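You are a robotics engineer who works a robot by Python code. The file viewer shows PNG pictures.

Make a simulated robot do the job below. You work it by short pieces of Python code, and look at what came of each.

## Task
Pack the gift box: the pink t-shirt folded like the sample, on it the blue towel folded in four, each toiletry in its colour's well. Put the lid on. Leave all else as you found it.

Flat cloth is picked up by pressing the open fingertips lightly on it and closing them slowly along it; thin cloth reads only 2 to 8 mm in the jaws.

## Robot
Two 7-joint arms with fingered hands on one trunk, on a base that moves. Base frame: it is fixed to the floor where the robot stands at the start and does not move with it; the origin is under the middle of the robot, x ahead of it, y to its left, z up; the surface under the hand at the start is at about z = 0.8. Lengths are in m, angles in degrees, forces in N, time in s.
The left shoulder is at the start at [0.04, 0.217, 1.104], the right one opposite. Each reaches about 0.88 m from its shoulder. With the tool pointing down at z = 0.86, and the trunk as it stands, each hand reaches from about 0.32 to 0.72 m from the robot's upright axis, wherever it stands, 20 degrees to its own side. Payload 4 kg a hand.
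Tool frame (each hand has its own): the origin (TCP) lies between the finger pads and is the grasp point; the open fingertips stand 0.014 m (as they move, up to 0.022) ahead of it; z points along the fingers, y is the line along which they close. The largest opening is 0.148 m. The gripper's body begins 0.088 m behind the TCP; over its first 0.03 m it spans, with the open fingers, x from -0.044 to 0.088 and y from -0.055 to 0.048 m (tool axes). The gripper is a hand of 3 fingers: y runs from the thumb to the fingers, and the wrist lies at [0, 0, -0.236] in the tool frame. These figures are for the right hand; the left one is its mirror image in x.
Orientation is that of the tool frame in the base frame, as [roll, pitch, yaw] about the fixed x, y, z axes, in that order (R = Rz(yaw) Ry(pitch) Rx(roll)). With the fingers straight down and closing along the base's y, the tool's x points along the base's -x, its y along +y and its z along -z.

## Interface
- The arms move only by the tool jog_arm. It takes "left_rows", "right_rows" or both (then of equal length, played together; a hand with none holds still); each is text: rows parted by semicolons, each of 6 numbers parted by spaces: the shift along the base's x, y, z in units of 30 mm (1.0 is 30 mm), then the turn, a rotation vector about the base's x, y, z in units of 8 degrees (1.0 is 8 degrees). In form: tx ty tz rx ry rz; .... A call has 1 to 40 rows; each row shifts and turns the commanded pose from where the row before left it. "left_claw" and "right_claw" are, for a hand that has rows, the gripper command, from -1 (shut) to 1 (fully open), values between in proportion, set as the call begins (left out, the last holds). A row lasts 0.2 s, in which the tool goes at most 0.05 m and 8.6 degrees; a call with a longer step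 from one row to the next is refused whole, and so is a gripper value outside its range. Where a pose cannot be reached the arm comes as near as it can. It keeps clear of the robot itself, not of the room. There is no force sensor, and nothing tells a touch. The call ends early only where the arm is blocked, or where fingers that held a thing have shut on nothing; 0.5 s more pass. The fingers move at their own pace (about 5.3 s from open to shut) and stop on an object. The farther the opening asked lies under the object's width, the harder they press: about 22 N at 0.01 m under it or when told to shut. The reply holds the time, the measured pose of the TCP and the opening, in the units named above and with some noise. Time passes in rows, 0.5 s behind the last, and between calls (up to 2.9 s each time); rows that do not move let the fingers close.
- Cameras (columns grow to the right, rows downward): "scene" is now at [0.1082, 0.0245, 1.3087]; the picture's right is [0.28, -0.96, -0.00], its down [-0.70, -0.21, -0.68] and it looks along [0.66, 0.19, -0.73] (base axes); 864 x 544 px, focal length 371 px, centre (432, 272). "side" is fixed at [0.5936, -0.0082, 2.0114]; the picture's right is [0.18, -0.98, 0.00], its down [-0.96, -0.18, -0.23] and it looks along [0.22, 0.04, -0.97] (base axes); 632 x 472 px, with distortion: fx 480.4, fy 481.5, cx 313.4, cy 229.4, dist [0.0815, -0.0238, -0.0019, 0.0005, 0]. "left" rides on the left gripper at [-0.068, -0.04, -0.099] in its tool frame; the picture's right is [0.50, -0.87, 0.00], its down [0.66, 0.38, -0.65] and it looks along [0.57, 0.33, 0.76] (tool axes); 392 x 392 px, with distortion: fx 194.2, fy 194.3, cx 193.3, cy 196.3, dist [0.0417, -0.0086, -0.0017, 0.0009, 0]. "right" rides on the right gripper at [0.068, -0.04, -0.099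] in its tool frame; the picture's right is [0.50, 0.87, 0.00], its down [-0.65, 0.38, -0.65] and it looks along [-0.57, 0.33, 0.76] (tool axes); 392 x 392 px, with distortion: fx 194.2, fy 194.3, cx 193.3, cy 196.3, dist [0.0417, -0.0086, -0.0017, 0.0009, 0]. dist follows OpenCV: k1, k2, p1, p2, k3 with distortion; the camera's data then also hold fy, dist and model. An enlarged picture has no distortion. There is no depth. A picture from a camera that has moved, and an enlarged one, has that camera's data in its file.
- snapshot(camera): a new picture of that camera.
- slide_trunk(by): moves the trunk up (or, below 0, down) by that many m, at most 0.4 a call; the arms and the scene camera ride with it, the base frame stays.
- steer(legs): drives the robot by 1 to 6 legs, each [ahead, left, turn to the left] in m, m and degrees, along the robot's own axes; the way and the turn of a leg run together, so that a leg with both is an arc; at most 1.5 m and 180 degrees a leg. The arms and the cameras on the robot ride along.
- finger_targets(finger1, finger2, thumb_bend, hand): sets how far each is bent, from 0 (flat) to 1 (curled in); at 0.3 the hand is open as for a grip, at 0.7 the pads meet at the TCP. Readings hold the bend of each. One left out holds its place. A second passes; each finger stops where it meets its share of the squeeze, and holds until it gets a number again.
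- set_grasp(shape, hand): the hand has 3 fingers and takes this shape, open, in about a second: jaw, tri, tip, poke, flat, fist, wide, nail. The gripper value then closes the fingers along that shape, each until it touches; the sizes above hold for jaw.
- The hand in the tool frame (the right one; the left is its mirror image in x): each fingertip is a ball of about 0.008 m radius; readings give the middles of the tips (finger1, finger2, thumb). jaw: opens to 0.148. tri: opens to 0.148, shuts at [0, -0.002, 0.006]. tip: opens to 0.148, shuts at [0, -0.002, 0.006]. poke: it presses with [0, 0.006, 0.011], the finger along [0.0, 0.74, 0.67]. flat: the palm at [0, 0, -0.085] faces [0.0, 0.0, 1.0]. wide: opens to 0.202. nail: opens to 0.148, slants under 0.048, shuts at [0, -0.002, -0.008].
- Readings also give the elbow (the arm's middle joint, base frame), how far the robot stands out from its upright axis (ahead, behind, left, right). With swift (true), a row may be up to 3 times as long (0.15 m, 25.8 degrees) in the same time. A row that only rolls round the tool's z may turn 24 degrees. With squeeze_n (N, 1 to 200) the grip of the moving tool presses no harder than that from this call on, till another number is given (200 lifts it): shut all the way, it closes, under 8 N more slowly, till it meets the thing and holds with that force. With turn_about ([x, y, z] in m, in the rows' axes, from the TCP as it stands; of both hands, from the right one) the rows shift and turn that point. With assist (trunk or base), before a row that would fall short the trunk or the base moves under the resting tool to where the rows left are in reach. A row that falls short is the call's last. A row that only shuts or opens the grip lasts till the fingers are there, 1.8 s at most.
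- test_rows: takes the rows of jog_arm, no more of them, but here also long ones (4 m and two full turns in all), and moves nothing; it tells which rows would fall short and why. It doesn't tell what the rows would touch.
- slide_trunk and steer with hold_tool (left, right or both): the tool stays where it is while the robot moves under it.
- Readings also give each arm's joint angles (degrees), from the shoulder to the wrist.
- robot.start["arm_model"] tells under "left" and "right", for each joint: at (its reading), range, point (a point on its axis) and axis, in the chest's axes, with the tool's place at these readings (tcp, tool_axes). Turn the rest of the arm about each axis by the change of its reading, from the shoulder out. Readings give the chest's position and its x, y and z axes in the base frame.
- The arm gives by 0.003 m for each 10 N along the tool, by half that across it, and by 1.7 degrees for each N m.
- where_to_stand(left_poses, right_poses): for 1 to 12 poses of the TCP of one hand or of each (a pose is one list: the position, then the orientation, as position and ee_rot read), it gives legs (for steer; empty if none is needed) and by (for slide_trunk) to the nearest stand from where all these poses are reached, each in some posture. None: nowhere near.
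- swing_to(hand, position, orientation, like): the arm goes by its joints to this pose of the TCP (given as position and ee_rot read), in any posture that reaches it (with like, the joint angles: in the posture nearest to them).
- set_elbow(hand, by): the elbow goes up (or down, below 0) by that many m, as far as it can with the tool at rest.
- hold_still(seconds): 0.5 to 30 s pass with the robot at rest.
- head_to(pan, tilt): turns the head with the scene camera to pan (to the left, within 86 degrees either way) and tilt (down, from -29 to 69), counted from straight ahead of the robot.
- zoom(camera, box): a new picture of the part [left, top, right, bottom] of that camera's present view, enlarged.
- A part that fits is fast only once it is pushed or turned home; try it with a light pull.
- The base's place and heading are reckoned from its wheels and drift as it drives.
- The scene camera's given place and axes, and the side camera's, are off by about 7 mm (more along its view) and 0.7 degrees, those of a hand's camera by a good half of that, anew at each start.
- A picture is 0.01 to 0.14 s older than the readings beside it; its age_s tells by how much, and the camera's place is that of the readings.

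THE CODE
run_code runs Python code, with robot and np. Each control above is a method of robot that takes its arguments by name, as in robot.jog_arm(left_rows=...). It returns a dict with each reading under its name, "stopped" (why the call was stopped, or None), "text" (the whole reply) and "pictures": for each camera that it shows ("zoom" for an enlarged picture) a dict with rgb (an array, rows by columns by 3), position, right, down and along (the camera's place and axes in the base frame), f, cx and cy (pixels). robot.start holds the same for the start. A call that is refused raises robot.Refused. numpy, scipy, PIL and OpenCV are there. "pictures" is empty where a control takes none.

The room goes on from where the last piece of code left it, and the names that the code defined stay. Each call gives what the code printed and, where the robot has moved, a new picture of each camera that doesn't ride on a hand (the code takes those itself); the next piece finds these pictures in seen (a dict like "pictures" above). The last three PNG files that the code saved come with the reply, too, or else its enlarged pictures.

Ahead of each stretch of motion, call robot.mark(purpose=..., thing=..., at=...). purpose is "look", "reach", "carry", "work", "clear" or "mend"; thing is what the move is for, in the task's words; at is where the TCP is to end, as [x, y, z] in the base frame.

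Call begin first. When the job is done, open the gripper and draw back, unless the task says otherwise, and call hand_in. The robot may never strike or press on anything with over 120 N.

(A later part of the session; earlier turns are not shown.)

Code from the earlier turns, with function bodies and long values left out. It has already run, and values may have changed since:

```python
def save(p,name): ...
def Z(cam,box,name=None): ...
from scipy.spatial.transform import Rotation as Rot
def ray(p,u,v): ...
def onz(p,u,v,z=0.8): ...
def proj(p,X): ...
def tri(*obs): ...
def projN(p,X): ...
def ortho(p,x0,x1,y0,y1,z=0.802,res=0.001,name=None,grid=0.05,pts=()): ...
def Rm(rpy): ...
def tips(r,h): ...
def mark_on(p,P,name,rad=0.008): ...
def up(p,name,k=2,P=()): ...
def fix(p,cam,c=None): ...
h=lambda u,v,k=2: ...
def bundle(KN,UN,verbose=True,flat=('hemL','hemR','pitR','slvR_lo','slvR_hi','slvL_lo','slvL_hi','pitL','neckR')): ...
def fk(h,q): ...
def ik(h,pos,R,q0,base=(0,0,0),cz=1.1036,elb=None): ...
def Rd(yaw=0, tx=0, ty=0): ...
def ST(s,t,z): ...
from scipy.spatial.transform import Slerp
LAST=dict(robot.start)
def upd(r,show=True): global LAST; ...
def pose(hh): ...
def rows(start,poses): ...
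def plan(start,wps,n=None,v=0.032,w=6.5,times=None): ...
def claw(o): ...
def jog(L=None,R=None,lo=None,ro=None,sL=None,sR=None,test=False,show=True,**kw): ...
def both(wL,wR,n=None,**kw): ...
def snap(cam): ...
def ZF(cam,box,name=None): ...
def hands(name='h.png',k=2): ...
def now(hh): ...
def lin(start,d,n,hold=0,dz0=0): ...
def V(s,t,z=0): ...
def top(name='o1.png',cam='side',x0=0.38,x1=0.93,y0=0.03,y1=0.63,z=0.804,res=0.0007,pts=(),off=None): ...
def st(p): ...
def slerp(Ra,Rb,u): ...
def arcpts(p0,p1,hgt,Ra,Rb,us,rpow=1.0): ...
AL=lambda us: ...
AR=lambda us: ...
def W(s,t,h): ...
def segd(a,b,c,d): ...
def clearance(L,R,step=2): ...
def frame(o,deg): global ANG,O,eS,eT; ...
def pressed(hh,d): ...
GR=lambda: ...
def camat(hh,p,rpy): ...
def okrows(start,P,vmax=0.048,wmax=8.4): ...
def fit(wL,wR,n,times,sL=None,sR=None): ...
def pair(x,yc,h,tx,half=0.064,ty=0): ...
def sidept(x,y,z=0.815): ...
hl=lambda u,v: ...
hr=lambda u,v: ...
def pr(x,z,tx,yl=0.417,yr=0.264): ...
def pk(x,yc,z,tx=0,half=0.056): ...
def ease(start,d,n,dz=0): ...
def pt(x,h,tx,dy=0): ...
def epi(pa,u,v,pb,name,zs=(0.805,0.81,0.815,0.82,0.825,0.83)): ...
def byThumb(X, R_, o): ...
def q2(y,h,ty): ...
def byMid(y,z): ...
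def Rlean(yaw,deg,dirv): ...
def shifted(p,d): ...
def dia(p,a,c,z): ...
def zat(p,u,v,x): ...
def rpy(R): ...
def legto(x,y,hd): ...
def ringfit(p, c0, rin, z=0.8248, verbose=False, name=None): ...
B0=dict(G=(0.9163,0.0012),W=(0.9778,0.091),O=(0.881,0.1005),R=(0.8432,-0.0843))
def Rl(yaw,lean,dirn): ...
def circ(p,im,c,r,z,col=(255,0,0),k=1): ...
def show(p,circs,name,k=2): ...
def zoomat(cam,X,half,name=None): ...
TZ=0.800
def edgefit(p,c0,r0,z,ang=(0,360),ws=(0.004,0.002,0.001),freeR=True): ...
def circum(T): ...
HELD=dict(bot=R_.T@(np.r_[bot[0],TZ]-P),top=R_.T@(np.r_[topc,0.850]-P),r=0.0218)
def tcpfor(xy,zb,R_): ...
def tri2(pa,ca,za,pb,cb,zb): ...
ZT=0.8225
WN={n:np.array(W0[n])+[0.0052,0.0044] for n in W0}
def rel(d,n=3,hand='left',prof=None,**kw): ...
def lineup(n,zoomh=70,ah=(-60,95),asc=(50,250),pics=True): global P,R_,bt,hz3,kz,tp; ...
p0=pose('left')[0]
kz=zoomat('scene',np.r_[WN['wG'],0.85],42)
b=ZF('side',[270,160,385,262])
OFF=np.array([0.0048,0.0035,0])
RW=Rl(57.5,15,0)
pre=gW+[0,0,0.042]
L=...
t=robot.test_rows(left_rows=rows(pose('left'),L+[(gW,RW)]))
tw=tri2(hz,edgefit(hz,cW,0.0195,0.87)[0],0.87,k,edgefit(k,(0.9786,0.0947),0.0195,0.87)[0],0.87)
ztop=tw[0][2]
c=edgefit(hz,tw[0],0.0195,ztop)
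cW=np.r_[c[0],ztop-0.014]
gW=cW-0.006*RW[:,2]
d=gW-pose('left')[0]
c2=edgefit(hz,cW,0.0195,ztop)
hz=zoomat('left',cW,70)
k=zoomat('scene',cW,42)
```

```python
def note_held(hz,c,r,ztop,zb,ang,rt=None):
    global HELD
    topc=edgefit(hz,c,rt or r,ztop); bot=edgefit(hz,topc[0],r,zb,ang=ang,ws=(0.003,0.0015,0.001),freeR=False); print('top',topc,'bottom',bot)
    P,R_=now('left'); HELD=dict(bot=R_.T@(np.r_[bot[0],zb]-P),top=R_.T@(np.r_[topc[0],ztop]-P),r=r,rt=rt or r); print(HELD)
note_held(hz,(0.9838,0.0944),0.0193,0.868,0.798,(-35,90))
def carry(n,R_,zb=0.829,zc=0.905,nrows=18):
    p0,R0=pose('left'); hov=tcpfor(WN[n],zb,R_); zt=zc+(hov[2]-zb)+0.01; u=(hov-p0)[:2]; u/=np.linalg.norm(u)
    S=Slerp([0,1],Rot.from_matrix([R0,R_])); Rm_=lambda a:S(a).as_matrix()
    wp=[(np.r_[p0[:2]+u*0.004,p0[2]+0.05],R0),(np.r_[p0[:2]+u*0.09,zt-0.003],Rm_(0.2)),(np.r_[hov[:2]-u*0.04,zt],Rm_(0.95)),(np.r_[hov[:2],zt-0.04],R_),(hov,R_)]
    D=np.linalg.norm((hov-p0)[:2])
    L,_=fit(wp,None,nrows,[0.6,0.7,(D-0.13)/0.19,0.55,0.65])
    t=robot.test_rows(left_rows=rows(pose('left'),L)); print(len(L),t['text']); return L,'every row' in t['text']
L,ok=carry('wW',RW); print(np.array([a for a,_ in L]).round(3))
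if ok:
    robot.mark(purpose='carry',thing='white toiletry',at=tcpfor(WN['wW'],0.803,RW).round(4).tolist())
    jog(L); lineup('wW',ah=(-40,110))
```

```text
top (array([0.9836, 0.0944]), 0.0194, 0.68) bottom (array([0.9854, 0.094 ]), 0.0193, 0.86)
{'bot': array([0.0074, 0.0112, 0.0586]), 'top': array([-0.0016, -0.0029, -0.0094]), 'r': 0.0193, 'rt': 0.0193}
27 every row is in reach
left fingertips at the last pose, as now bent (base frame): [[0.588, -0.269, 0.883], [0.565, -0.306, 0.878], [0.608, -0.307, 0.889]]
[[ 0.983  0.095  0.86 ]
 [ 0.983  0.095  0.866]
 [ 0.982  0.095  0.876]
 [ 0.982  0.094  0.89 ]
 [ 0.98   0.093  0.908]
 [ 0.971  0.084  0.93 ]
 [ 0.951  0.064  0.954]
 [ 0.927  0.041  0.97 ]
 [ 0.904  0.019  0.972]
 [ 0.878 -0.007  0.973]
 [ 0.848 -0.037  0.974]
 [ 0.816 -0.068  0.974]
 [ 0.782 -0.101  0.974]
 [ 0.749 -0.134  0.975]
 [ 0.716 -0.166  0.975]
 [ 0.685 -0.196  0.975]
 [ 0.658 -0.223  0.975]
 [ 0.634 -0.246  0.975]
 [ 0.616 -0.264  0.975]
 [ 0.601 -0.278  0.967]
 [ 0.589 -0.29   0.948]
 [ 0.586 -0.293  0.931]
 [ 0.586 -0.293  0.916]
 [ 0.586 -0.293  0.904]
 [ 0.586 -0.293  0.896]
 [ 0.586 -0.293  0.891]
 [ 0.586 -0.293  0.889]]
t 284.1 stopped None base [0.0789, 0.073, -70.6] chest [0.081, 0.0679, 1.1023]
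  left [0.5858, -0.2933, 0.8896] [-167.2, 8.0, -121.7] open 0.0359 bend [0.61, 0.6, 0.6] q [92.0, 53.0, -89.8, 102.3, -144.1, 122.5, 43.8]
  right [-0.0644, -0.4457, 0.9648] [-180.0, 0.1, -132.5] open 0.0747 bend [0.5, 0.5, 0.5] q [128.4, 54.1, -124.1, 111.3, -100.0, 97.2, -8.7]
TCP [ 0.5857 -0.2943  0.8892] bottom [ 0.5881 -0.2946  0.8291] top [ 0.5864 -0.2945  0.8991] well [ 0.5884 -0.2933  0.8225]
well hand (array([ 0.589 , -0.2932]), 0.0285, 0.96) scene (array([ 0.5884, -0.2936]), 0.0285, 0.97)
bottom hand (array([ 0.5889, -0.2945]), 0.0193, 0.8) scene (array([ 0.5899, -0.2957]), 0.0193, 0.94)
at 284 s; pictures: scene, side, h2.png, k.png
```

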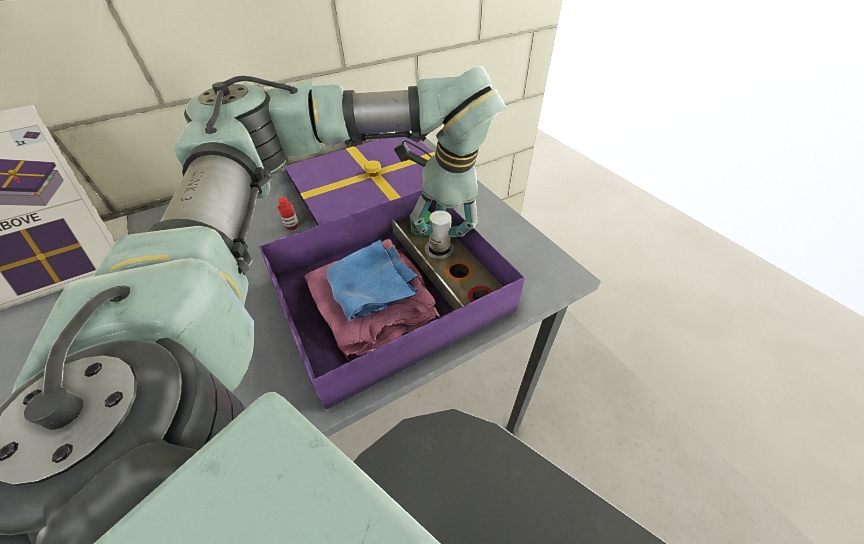

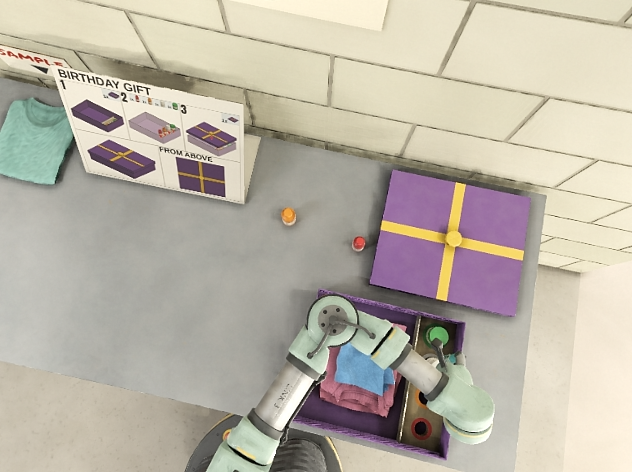

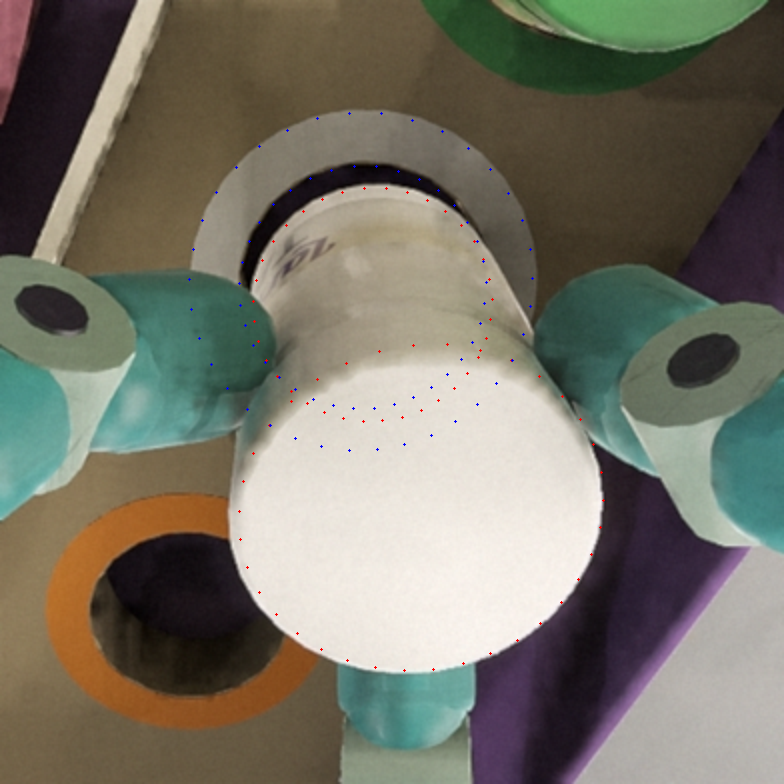

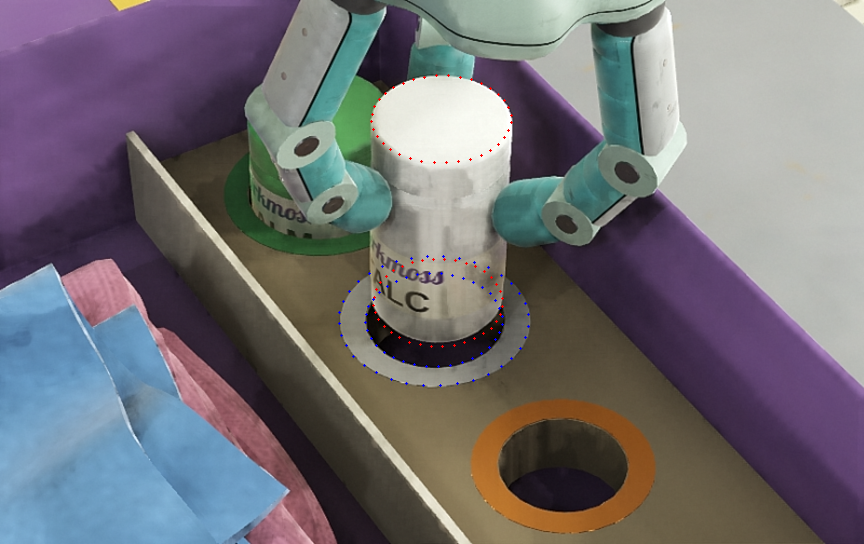

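```python
def insert(dxy,dz,rotv=(0,0,0),prof=((0.7,0.05),(1,0.13),(1,0.25),(1,0.45),(1,0.68),(1,0.89),(1,1)),**kw):
    p,R_=pose('left'); b_=p+R_@HELD['bot']; W=[]
    for a,c in prof:
        Rn=Rot.from_rotvec(np.radians(rotv)*a).as_matrix()@R_
        W.append((b_+[dxy[0]*a,dxy[1]*a,dz*c]-Rn@HELD['bot'],Rn))
    return jog(W,**kw)
insert((-0.0003,0.001),-0.026,(0,1.6,0))
lineup('wW',ah=(-40,110))
```

```text
t 286.1 stopped None base [0.0789, 0.073, -70.6] chest [0.081, 0.0679, 1.1023]
  left [0.5874, -0.2923, 0.8628] [-168.8, 7.5, -122.0] open 0.0355 bend [0.61, 0.6, 0.6] q [88.1, 53.4, -88.7, 101.2, -143.4, 119.0, 44.8]
  right [-0.0644, -0.4457, 0.9648] [-180.0, 0.1, -132.5] open 0.0747 bend [0.5, 0.5, 0.5] q [128.4, 54.1, -124.1, 111.3, -100.0, 97.2, -8.7]
TCP [ 0.5874 -0.2933  0.8626] bottom [ 0.5881 -0.2932  0.8025] top [ 0.5884 -0.2936  0.8725] well [ 0.5884 -0.2933  0.8225]
well hand (array([ 0.5888, -0.2933]), 0.0285, 0.88) scene (array([ 0.5884, -0.2936]), 0.0285, 0.94)
bottom hand (array([ 0.5877, -0.2952]), 0.0193, 0.45) scene (array([ 0.5885, -0.2945]), 0.0193, 0.34)
at 286 s; pictures: scene, side, h2.png, k.png
```

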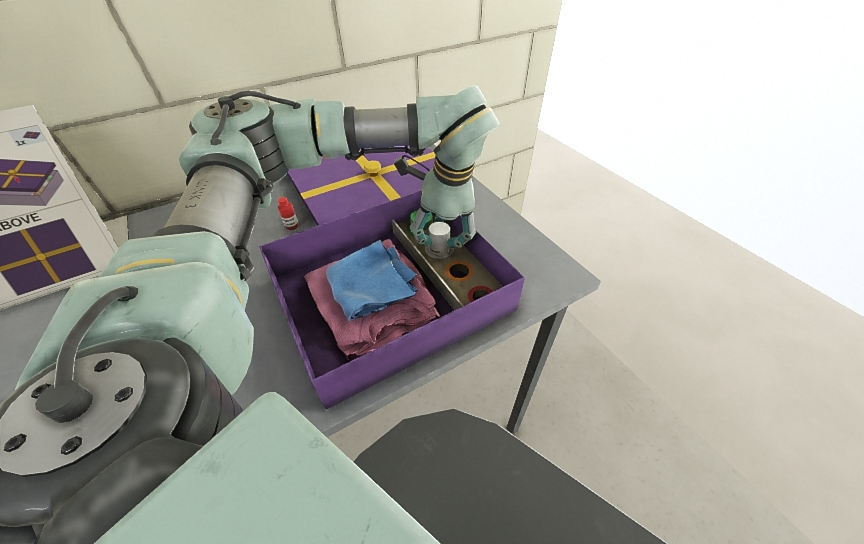

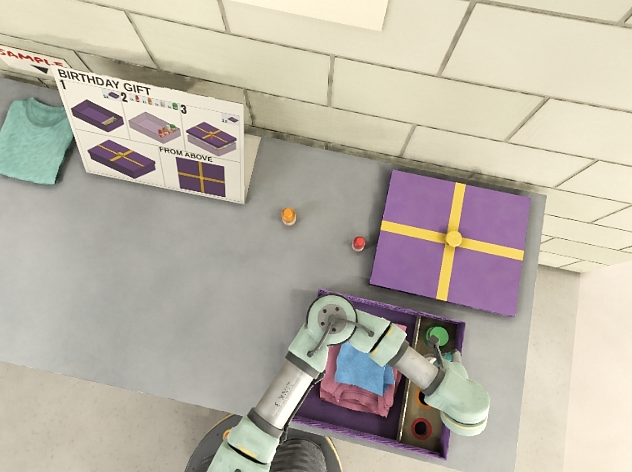

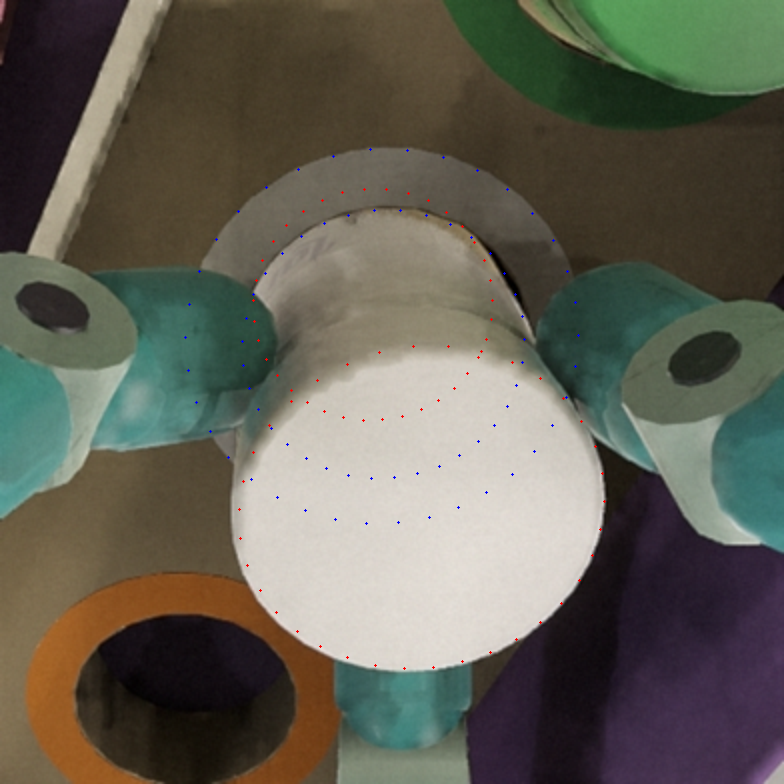

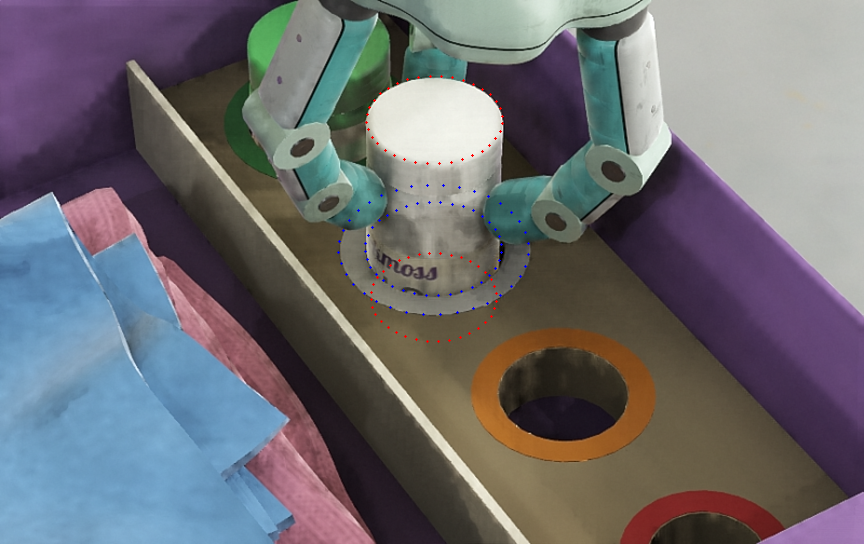

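```python
def release_and_go(lo,thing0,thing1,pre,Rn,goal,ztr=0.935,n=14):
    p0,R0=pose('left')
    robot.mark(purpose='clear',thing=thing0,at=(p0+[0,0,0.055]).round(4).tolist())
    rel([0,0,0.055],prof=[(0,0,0),(0,0,0),(0,0,0.07),(0,0,0.3),(0,0,0.65),(0,0,1)],lo=lo,show=False)
    print('opening',LAST['left_opening'],LAST['stopped'])
    if abs(LAST['left_opening']-lo)>0.004: return False
    p0,R0=pose('left'); u=(pre-p0)[:2]; D=np.linalg.norm(u); u/=D
    S=Slerp([0,1],Rot.from_matrix([R0,Rn])); Rm_=lambda a:S(a).as_matrix()
    L,_=fit([(np.r_[p0[:2]+u*0.07,ztr],Rm_(0.2)),(np.r_[pre[:2]-u*0.05,ztr],Rm_(0.9)),(pre,Rn)],None,n,[0.4,(D-0.12)/0.26,0.4])
    t=robot.test_rows(left_rows=rows(pose('left'),L+[(goal,Rn)])); print(len(L),t['text'])
    if 'every row' not in t['text']: return False
    robot.mark(purpose='reach',thing=thing1,at=goal.round(4).tolist()); jog(L); return True
RO=Rd(57.5); cO=np.r_[B0['O'],0.840]+[0.006,0.004,0]; gO=cO+[0,0,0.006]
if release_and_go(0.052,'white toiletry','orange toiletry',gO+[0,0,0.052],RO,gO):
    cs=[(cO,0.0102,0.869),(cO,0.017,0.849),(cO,0.017,0.799)]
    hz=zoomat('left',cO+[0,0,0.01],60); a=edgefit(hz,cO,0.0102,0.869); show(hz,cs,'h2.png')
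    k=zoomat('scene',cO,42); s=edgefit(k,cO,0.0102,0.869); show(k,cs,'k.png',1); print(a,s,tri2(hz,a[0],0.869,k,s[0],0.869))
```

```text
opening 0.0511 None
17 every row is in reach
left fingertips at the last pose, as now bent (base frame): [[0.889, 0.138, 0.84], [0.858, 0.089, 0.84], [0.916, 0.087, 0.84]]
t 293.4 stopped None base [0.0789, 0.073, -70.6] chest [0.0817, 0.0698, 1.099]
  left [0.8877, 0.1046, 0.8982] [-179.8, 0.2, -122.5] open 0.0511 bend [0.56, 0.56, 0.56] q [95.7, 96.2, -86.1, 60.0, -136.7, 120.6, -39.6]
  right [-0.0636, -0.4452, 0.9649] [179.9, 0.1, -132.5] open 0.0747 bend [0.5, 0.5, 0.5] q [128.6, 53.9, -124.1, 110.7, -99.8, 97.6, -9.2]
(array([0.8868, 0.1044]), 0.01, 0.68) (array([0.8872, 0.1046]), 0.0104, 0.54) (array([0.8869, 0.1045, 0.8692]), [0.0001, 0.0001])
at 293 s; pictures: scene, side, h2.png, k.png
```

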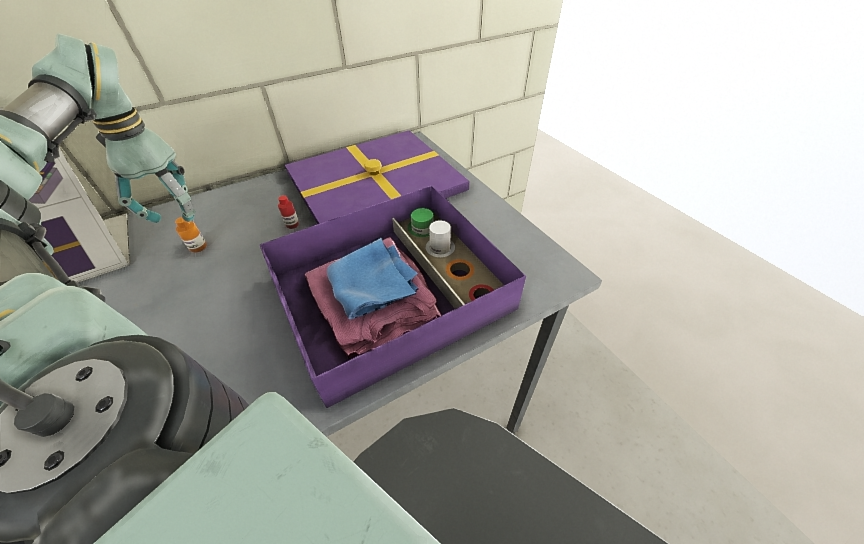

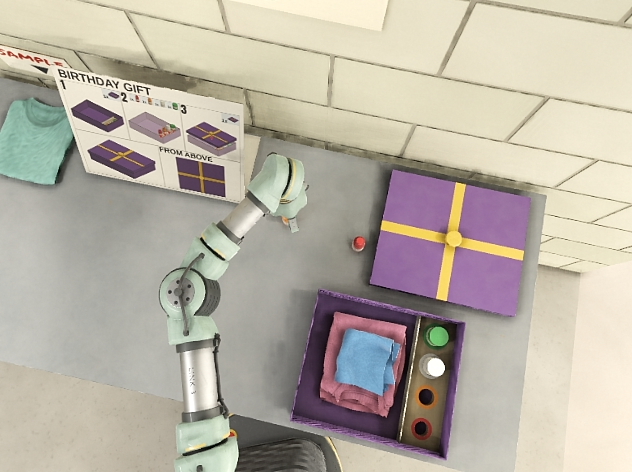

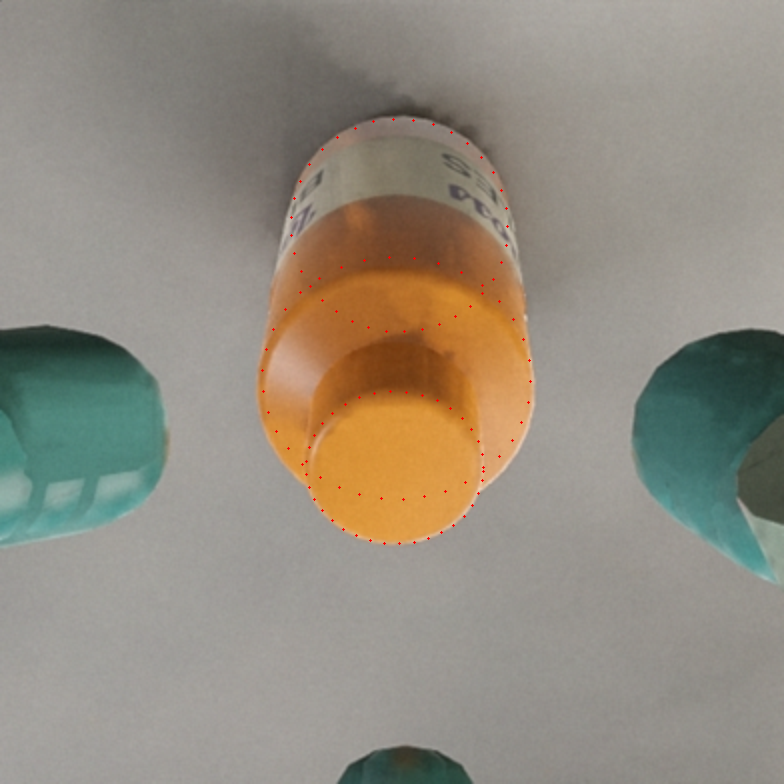

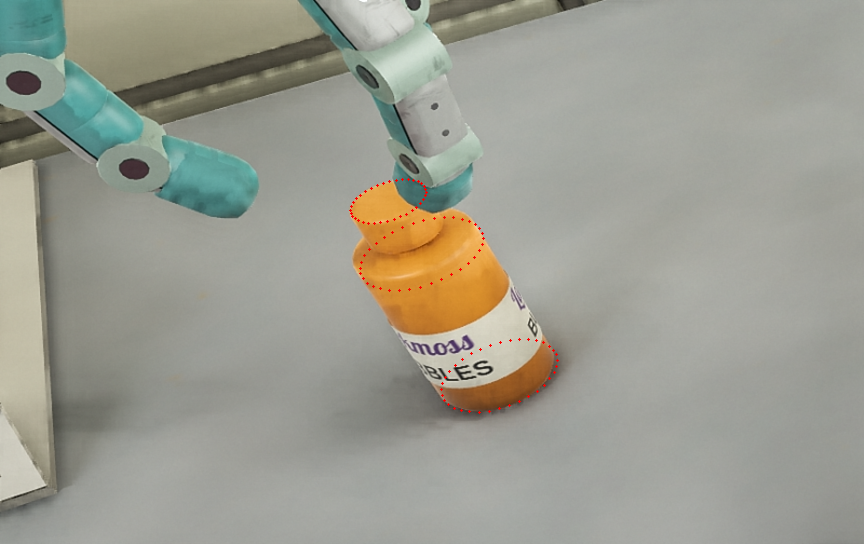

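```python
cO=np.array([0.887,0.1045,0.843]); gO=cO+[0,0,0.006]
robot.mark(purpose='reach',thing='orange toiletry',at=gO.round(4).tolist())
d=gO-pose('left')[0]
rel(d,prof=[(0.6,0.6,0.15),(1,1,0.5),(1,1,0.85),(1,1,1)],show=False)
hz=zoomat('left',cO+[0,0,0.01],70); c2=edgefit(hz,cO,0.0102,0.869); print(c2,circum(tips(LAST,'left')))
ok=False
if np.linalg.norm(c2[0]-circum(tips(LAST,'left'))[:2])<0.003:
    rel([0,0,0],n=3,lo=0.0,squeeze_n=8)
    hz=zoomat('left',cO+[0,0,0.005],70); note_held(hz,cO,0.0168,0.869,0.799,(-35,90),rt=0.0102); print(circum(tips(LAST,'left')))
    P,R_=now('left'); show(hz,[(P+R_@HELD['top'],0.0102,0.869),(P+R_@HELD['bot'],0.0168,0.799)],'h.png')
    if 0.028<LAST['left_opening']<0.036:
        L,ok=carry('wO',RO)
if ok:
    robot.mark(purpose='carry',thing='orange toiletry',at=tcpfor(WN['wO'],0.803,RO).round(4).tolist())
    jog(L); lineup('wO',ah=(-40,110))
```

```text
(array([0.8855, 0.1042]), 0.0102, 0.74) [0.8869 0.1032 0.0337]
t 296.6 stopped None base [0.0789, 0.073, -70.6] chest [0.0818, 0.0698, 1.0992]
  left [0.8869, 0.1034, 0.8485] [-179.9, -0.4, -122.4] open 0.03 bend [0.62, 0.62, 0.62] q [93.7, 96.5, -95.8, 60.1, -122.6, 106.3, -31.9]
  right [-0.0635, -0.4453, 0.9651] [-180.0, 0.1, -132.5] open 0.0747 bend [0.5, 0.5, 0.5] q [128.6, 53.9, -124.1, 110.7, -99.8, 97.5, -9.2]
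top (array([0.8845, 0.1013]), 0.0102, 0.81) bottom (array([0.8851, 0.1019]), 0.0168, 0.95)
{'bot': array([0.0012, 0.0013, 0.0493]), 'top': array([ 0.0024,  0.0013, -0.0207]), 'r': 0.0168, 'rt': 0.0102}
[0.8859 0.1034 0.0221]
27 every row is in reach
left fingertips at the last pose, as now bent (base frame): [[0.52, -0.266, 0.873], [0.5, -0.299, 0.873], [0.539, -0.301, 0.872]]
t 303.1 stopped None base [0.0789, 0.073, -70.6] chest [0.0809, 0.0679, 1.0999]
  left [0.52, -0.2887, 0.8785] [-179.7, 0.1, -122.3] open 0.0289 bend [0.62, 0.62, 0.62] q [80.1, 52.1, -72.6, 104.0, -138.3, 125.5, 44.7]
  right [-0.0644, -0.4457, 0.9647] [-180.0, 0.1, -132.5] open 0.0747 bend [0.5, 0.5, 0.5] q [128.7, 54.0, -124.1, 111.1, -99.8, 97.4, -8.9]
TCP [ 0.52   -0.2898  0.8784] bottom [ 0.5186 -0.2902  0.829 ] top [ 0.5174 -0.2912  0.899 ] well [ 0.5185 -0.2898  0.8225]
well hand (array([ 0.5187, -0.2897]), 0.026, 0.92) scene (array([ 0.5182, -0.2898]), 0.026, 0.76)
bottom hand (array([ 0.5193, -0.2908]), 0.0168, 0.91) scene (array([ 0.5205, -0.2913]), 0.0168, 0.9)
at 303 s; pictures: scene, side, h.png, h2.png, k.png
```

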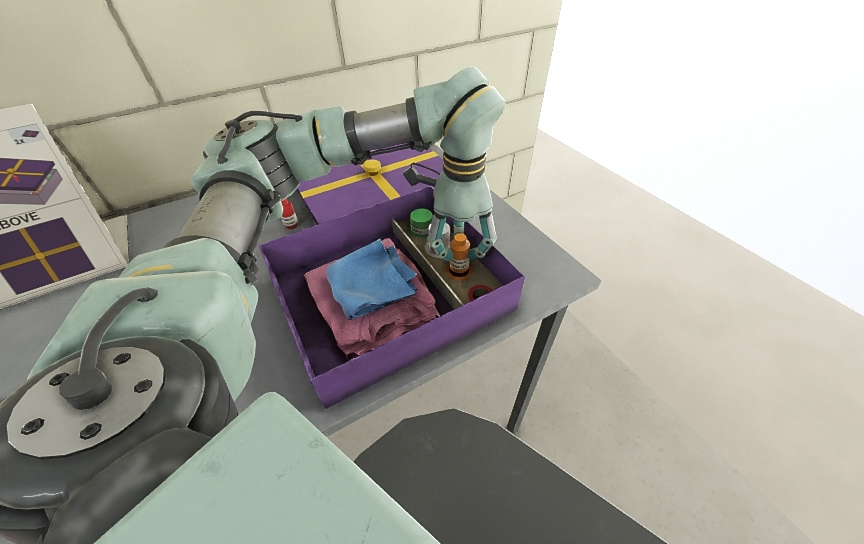

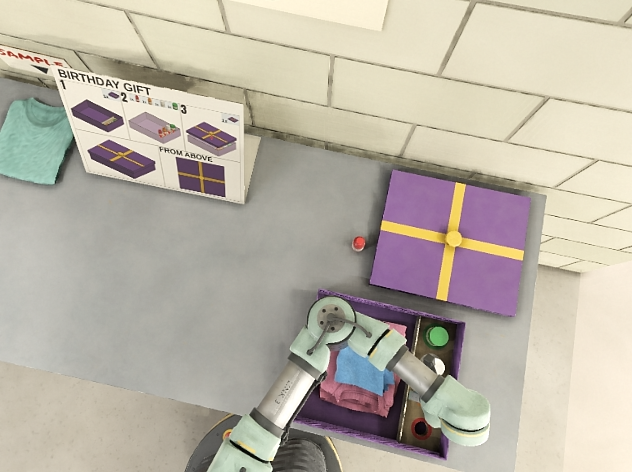

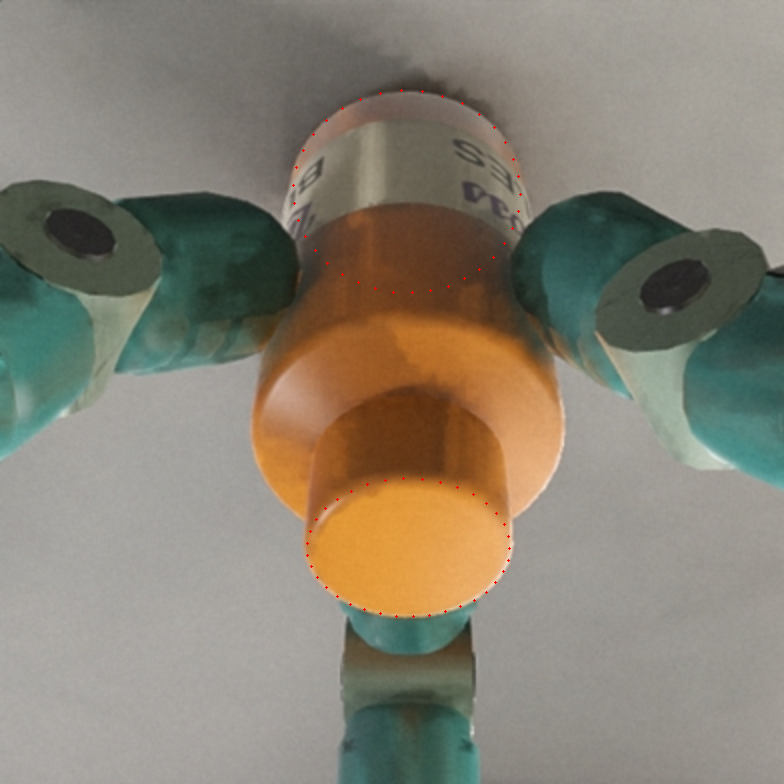

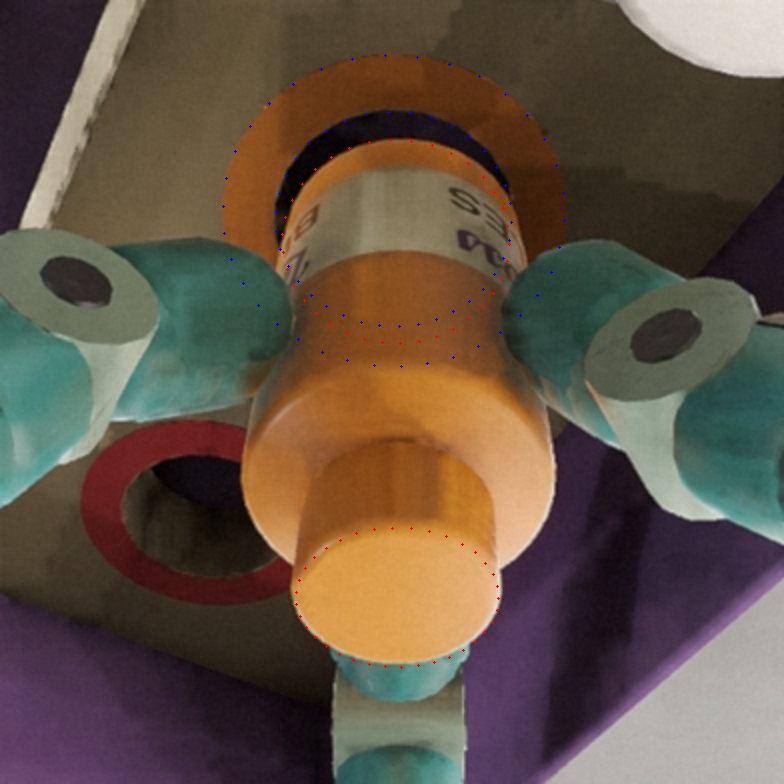

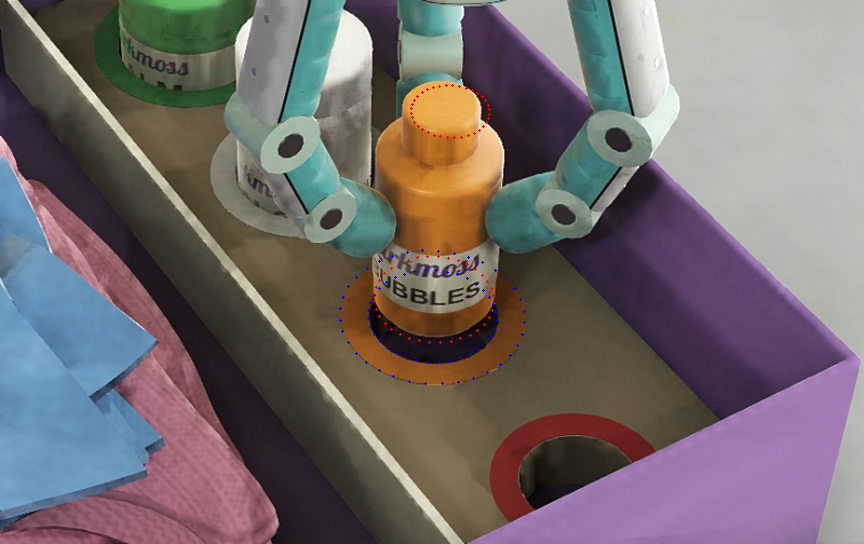

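```python
insert((-0.0008,0.0006),-0.026)
lineup('wO',ah=(-40,110))
```

```text
t 304.9 stopped None base [0.0789, 0.073, -70.6] chest [0.0809, 0.0679, 1.0999]
  left [0.5191, -0.2882, 0.8525] [-179.8, 0.1, -122.4] open 0.0289 bend [0.62, 0.62, 0.62] q [76.5, 52.1, -72.3, 104.2, -139.0, 122.4, 46.3]
  right [-0.0644, -0.4458, 0.9647] [-180.0, 0.1, -132.5] open 0.0747 bend [0.5, 0.5, 0.5] q [128.7, 54.0, -124.1, 111.1, -99.8, 97.4, -8.9]
TCP [ 0.5191 -0.2891  0.8525] bottom [ 0.5177 -0.2894  0.8032] top [ 0.5166 -0.2904  0.8731] well [ 0.5185 -0.2898  0.8225]
well hand (array([ 0.5186, -0.2896]), 0.026, 0.84) scene (array([ 0.5181, -0.2898]), 0.026, 0.67)
bottom hand (array([ 0.5194, -0.2885]), 0.0168, 0.59) scene (array([ 0.518 , -0.2888]), 0.0168, 0.42)
at 305 s; pictures: scene, side, h2.png, k.png
```

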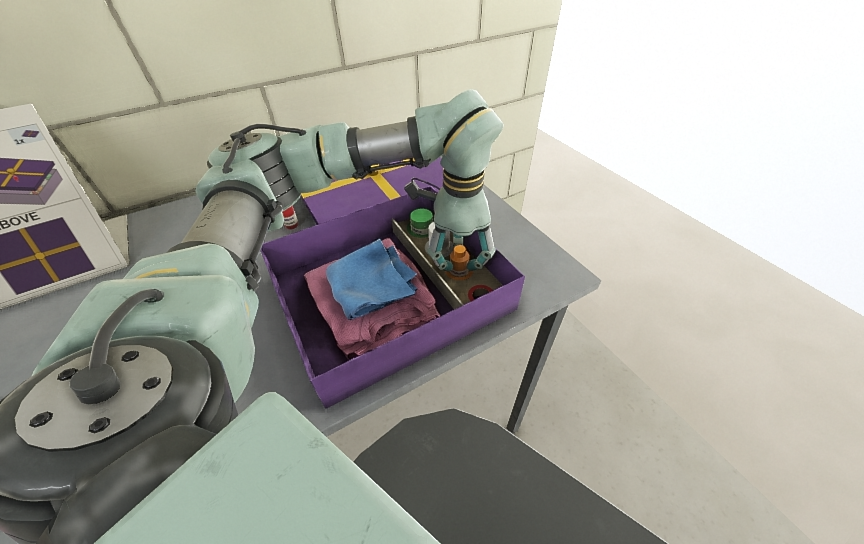

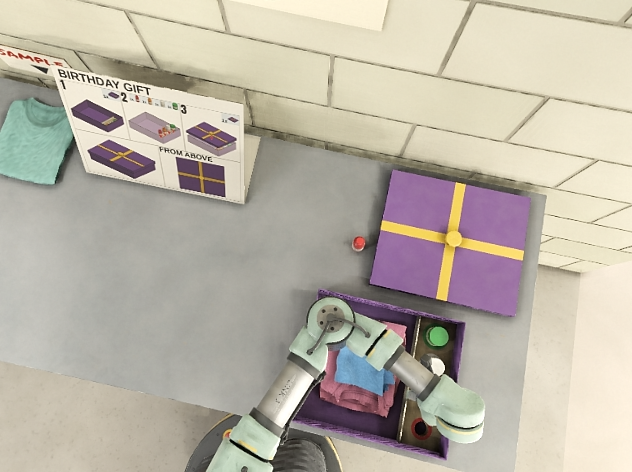

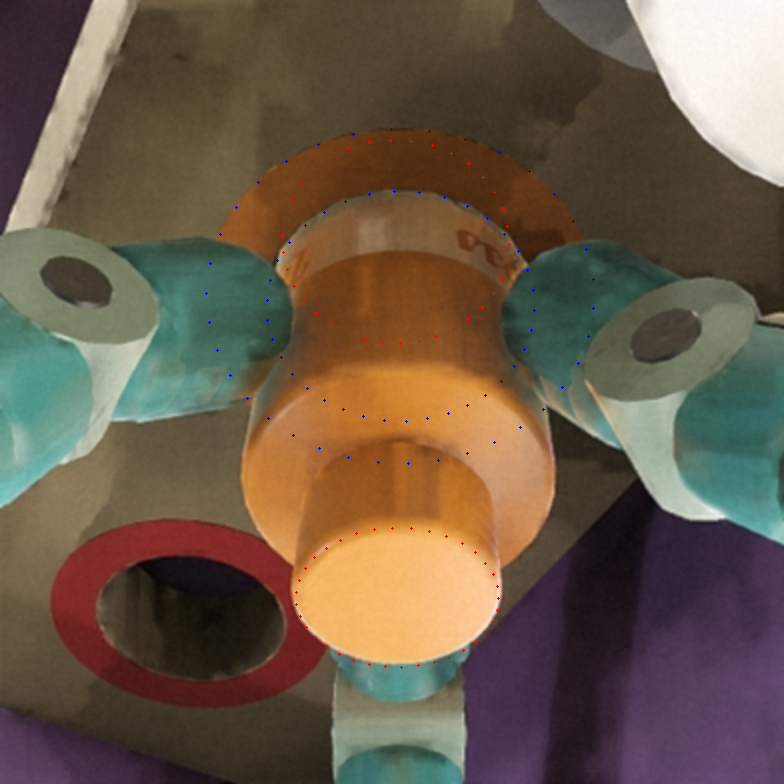

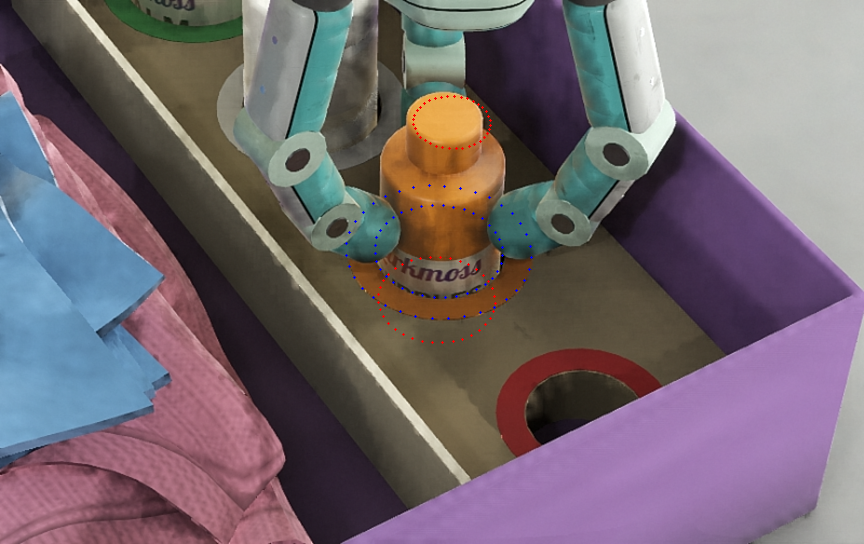

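```python
RR=Rl(76,8,226); cR=np.array([0.8485,-0.0808,0.843]); gR=cR-0.006*RR[:,2]
if release_and_go(0.044,'orange toiletry','red toiletry',gR+[0,0,0.052],RR,gR,n=12):
    cs=[(cR,0.0088,0.8695),(cR,0.0145,0.852),(cR,0.0145,0.7995)]
    hz=zoomat('left',cR+[0,0,0.01],60); a=edgefit(hz,cR,0.0088,0.8695,ws=(0.003,0.002,0.001)); show(hz,cs,'h2.png')
    k=zoomat('scene',cR,42); s=edgefit(k,cR,0.0088,0.8695,ws=(0.003,0.002,0.001)); show(k,cs,'k.png',1); print(a,s,tri2(hz,a[0],0.8695,k,s[0],0.8695))
```

```text
opening 0.0425 None
14 every row is in reach
left fingertips at the last pose, as now bent (base frame): [[0.84, -0.053, 0.841], [0.828, -0.102, 0.847], [0.878, -0.089, 0.841]]
t 311.3 stopped None base [0.0789, 0.073, -70.6] chest [0.0818, 0.0691, 1.0999]
  left [0.8494, -0.0808, 0.9009] [175.8, -6.7, -104.0] open 0.0425 bend [0.58, 0.58, 0.59] q [86.4, 78.7, -76.2, 56.2, -129.7, 120.7, -6.9]
  right [-0.0636, -0.4454, 0.9651] [-180.0, 0.1, -132.5] open 0.0747 bend [0.5, 0.5, 0.5] q [128.7, 53.9, -124.1, 111.0, -99.8, 97.4, -9.0]
(array([ 0.8478, -0.0809]), 0.0088, 0.78) (array([ 0.8472, -0.0805]), 0.0088, 0.71) (array([ 0.8477, -0.0808,  0.8693]), [0.0002, 0.0002])
at 311 s; pictures: scene, side, h2.png, k.png
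```

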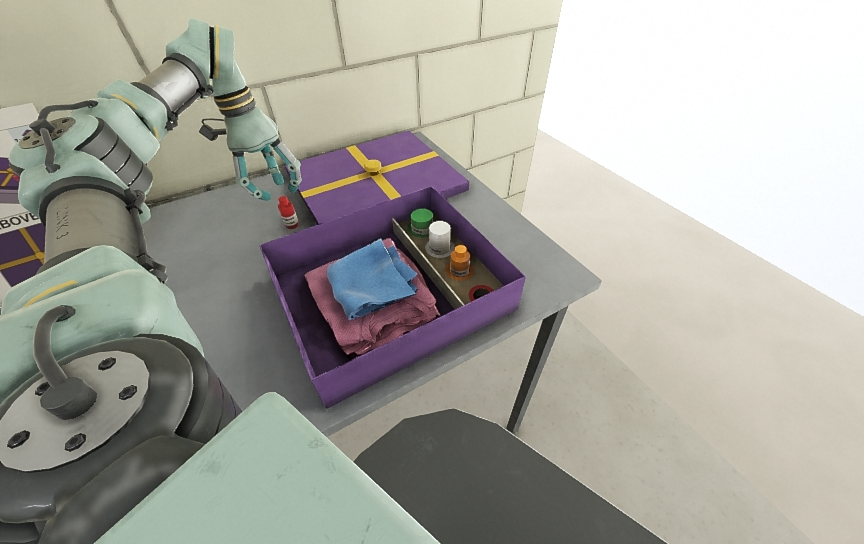

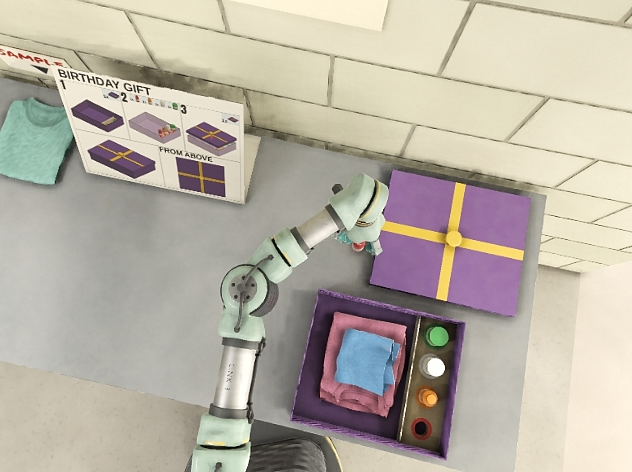

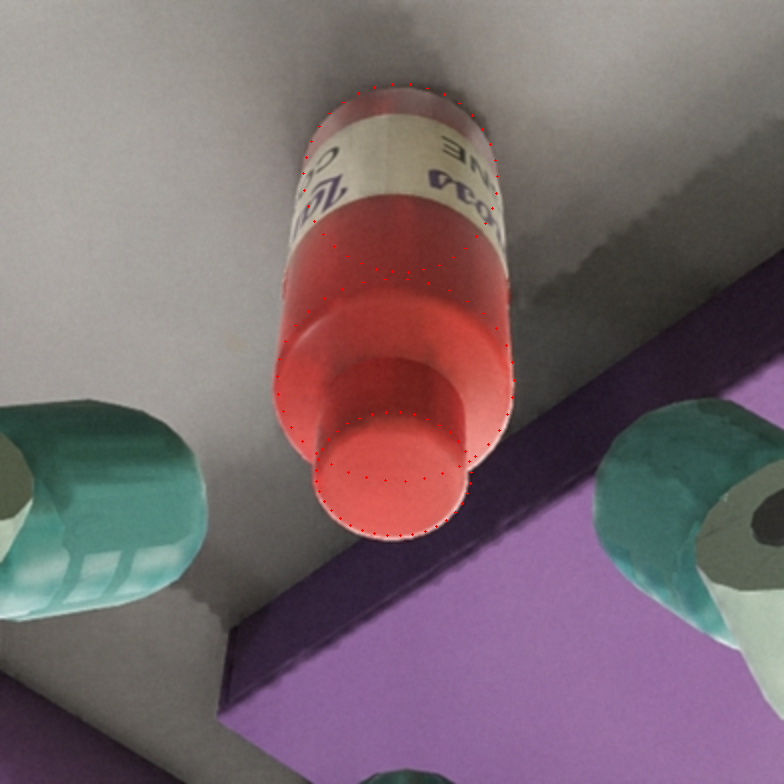

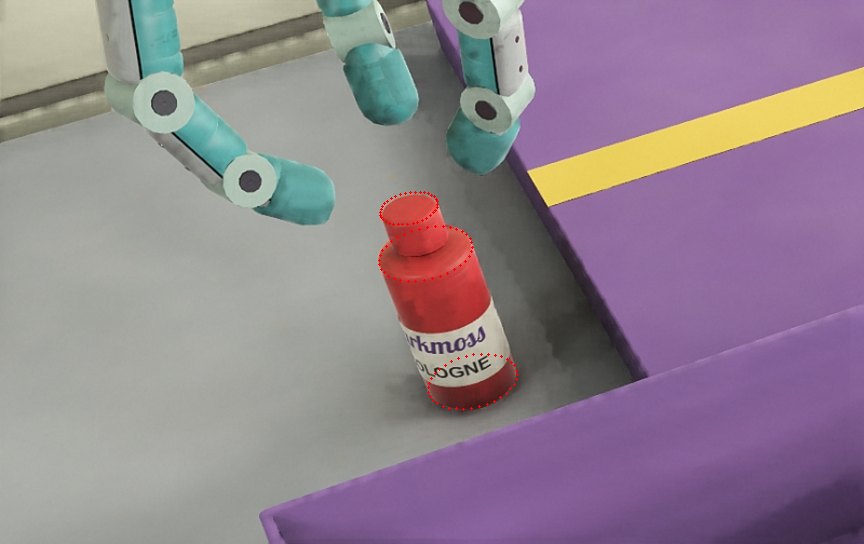

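```python
cR=np.array([0.8477,-0.0808,0.843]); gR=cR-0.006*RR[:,2]
robot.mark(purpose='reach',thing='red toiletry',at=gR.round(4).tolist())
d=gR-pose('left')[0]
rel(d,prof=[(0.6,0.6,0.15),(1,1,0.5),(1,1,0.85),(1,1,1)],show=False)
hz=zoomat('left',cR+[0,0,0.01],70); c2=edgefit(hz,cR,0.0088,0.8695,ws=(0.003,0.002,0.001)); print(c2,circum(tips(LAST,'left')))
ok=False
if np.linalg.norm(c2[0]-circum(tips(LAST,'left'))[:2])<0.003:
    rel([0,0,0],n=3,lo=0.0,squeeze_n=8)
    hz=zoomat('left',cR+[0,0,0.005],70); note_held(hz,c2[0],0.0143,0.870,0.800,(-15,105),rt=0.0088); print(circum(tips(LAST,'left')))
    P,R_=now('left'); show(hz,[(P+R_@HELD['top'],0.0088,0.870),(P+R_@HELD['bot'],0.0143,0.800)],'h.png')
    if 0.022<LAST['left_opening']<0.031 and np.linalg.norm((R_@(HELD['top']-HELD['bot']))[:2])<0.004:
        L,ok=carry('wR',RR)
if ok:
    robot.mark(purpose='carry',thing='red toiletry',at=tcpfor(WN['wR'],0.803,RR).round(4).tolist())
    jog(L); lineup('wR',ah=(-20,125),asc=(-10,130))
```

```text
(array([ 0.8465, -0.082 ]), 0.0088, 0.68) [ 0.8485 -0.0796  0.0298]
at 312 s; pictures: scene, side, 588_zoom.png
```

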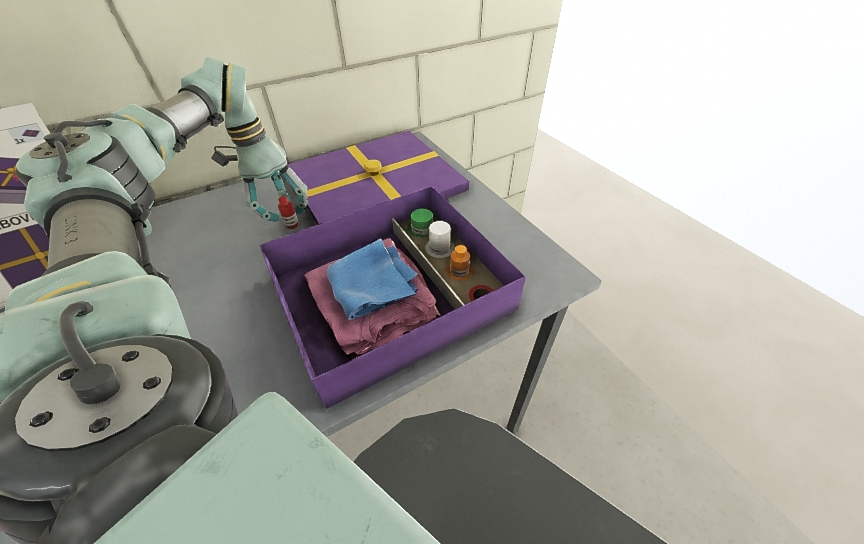

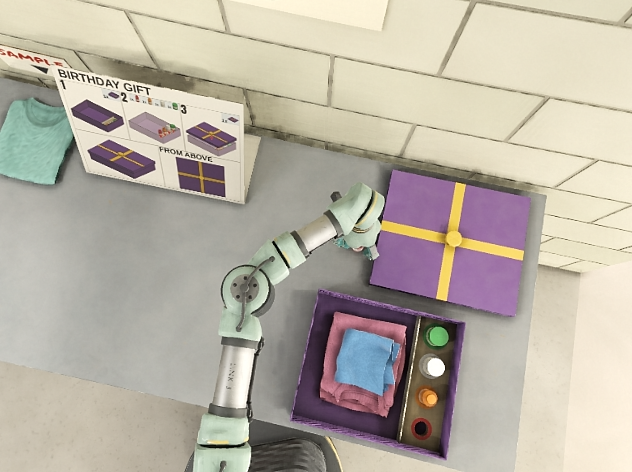

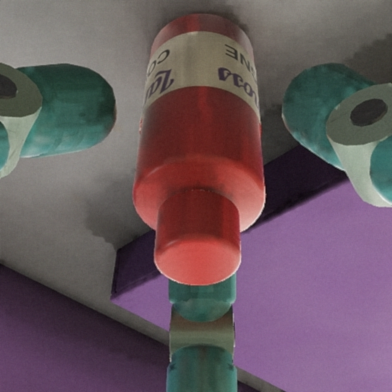

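```python
ok=False
rel([-0.001,-0.0013,0],prof=[(1,1,1)]*3,lo=0.0,squeeze_n=8)
hz=zoomat('left',cR+[0,0,0.005],70); note_held(hz,c2[0],0.0143,0.8705,0.8005,(-15,105),rt=0.0088); print(circum(tips(LAST,'left')))
P,R_=now('left'); show(hz,[(P+R_@HELD['top'],0.0088,0.8705),(P+R_@HELD['bot'],0.0143,0.8005)],'h.png')
if 0.022<LAST['left_opening']<0.031 and np.linalg.norm((R_@(HELD['top']-HELD['bot']))[:2])<0.004:
    L,ok=carry('wR',RR)
if ok:
    robot.mark(purpose='carry',thing='red toiletry',at=tcpfor(WN['wR'],0.803,RR).round(4).tolist())
    jog(L); lineup('wR',ah=(-20,125),asc=(-10,130))
```

```text
t 313.6 stopped None base [0.0788, 0.073, -70.6] chest [0.0817, 0.0691, 1.0999]
  left [0.847, -0.0816, 0.8495] [175.8, -6.7, -104.0] open 0.0237 bend [0.62, 0.64, 0.64] q [76.4, 79.2, -74.6, 57.6, -120.5, 109.3, -0.8]
  right [-0.0636, -0.4454, 0.965] [-180.0, 0.1, -132.5] open 0.0747 bend [0.5, 0.5, 0.5] q [128.6, 53.9, -124.1, 111.0, -99.8, 97.4, -9.0]
top (array([ 0.8456, -0.0799]), 0.0088, 0.79) bottom (array([ 0.8457, -0.0803]), 0.0143, 0.82)
{'bot': array([-0.0076, -0.0015,  0.0484]), 'top': array([ 0.0002,  0.0036, -0.0209]), 'r': 0.0143, 'rt': 0.0088}
[ 0.8457 -0.0797  0.0205]
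24 every row is in reach
left fingertips at the last pose, as now bent (base frame): [[0.443, -0.267, 0.87], [0.436, -0.303, 0.874], [0.468, -0.294, 0.87]]
t 319.3 stopped None base [0.0789, 0.073, -70.6] chest [0.0808, 0.0679, 1.0999]
  left [0.4493, -0.2889, 0.878] [175.9, -7.0, -104.0] open 0.0229 bend [0.62, 0.64, 0.65] q [72.5, 49.8, -63.0, 114.1, -136.9, 122.1, 75.3]
  right [-0.0645, -0.4458, 0.9647] [-180.0, 0.2, -132.5] open 0.0747 bend [0.5, 0.5, 0.5] q [128.7, 54.0, -124.1, 111.1, -99.8, 97.4, -8.9]
TCP [ 0.4495 -0.2901  0.878 ] bottom [ 0.4481 -0.288   0.829 ] top [ 0.448  -0.2872  0.899 ] well [ 0.4486 -0.2864  0.8225]
well hand (array([ 0.4488, -0.2863]), 0.0235, 1.0) scene (array([ 0.448 , -0.2862]), 0.0235, 0.66)
bottom hand (array([ 0.447, -0.289]), 0.0143, 1.0) scene (array([ 0.4475, -0.2891]), 0.0143, 0.54)
at 319 s; pictures: scene, side, h.png, h2.png, k.png
```

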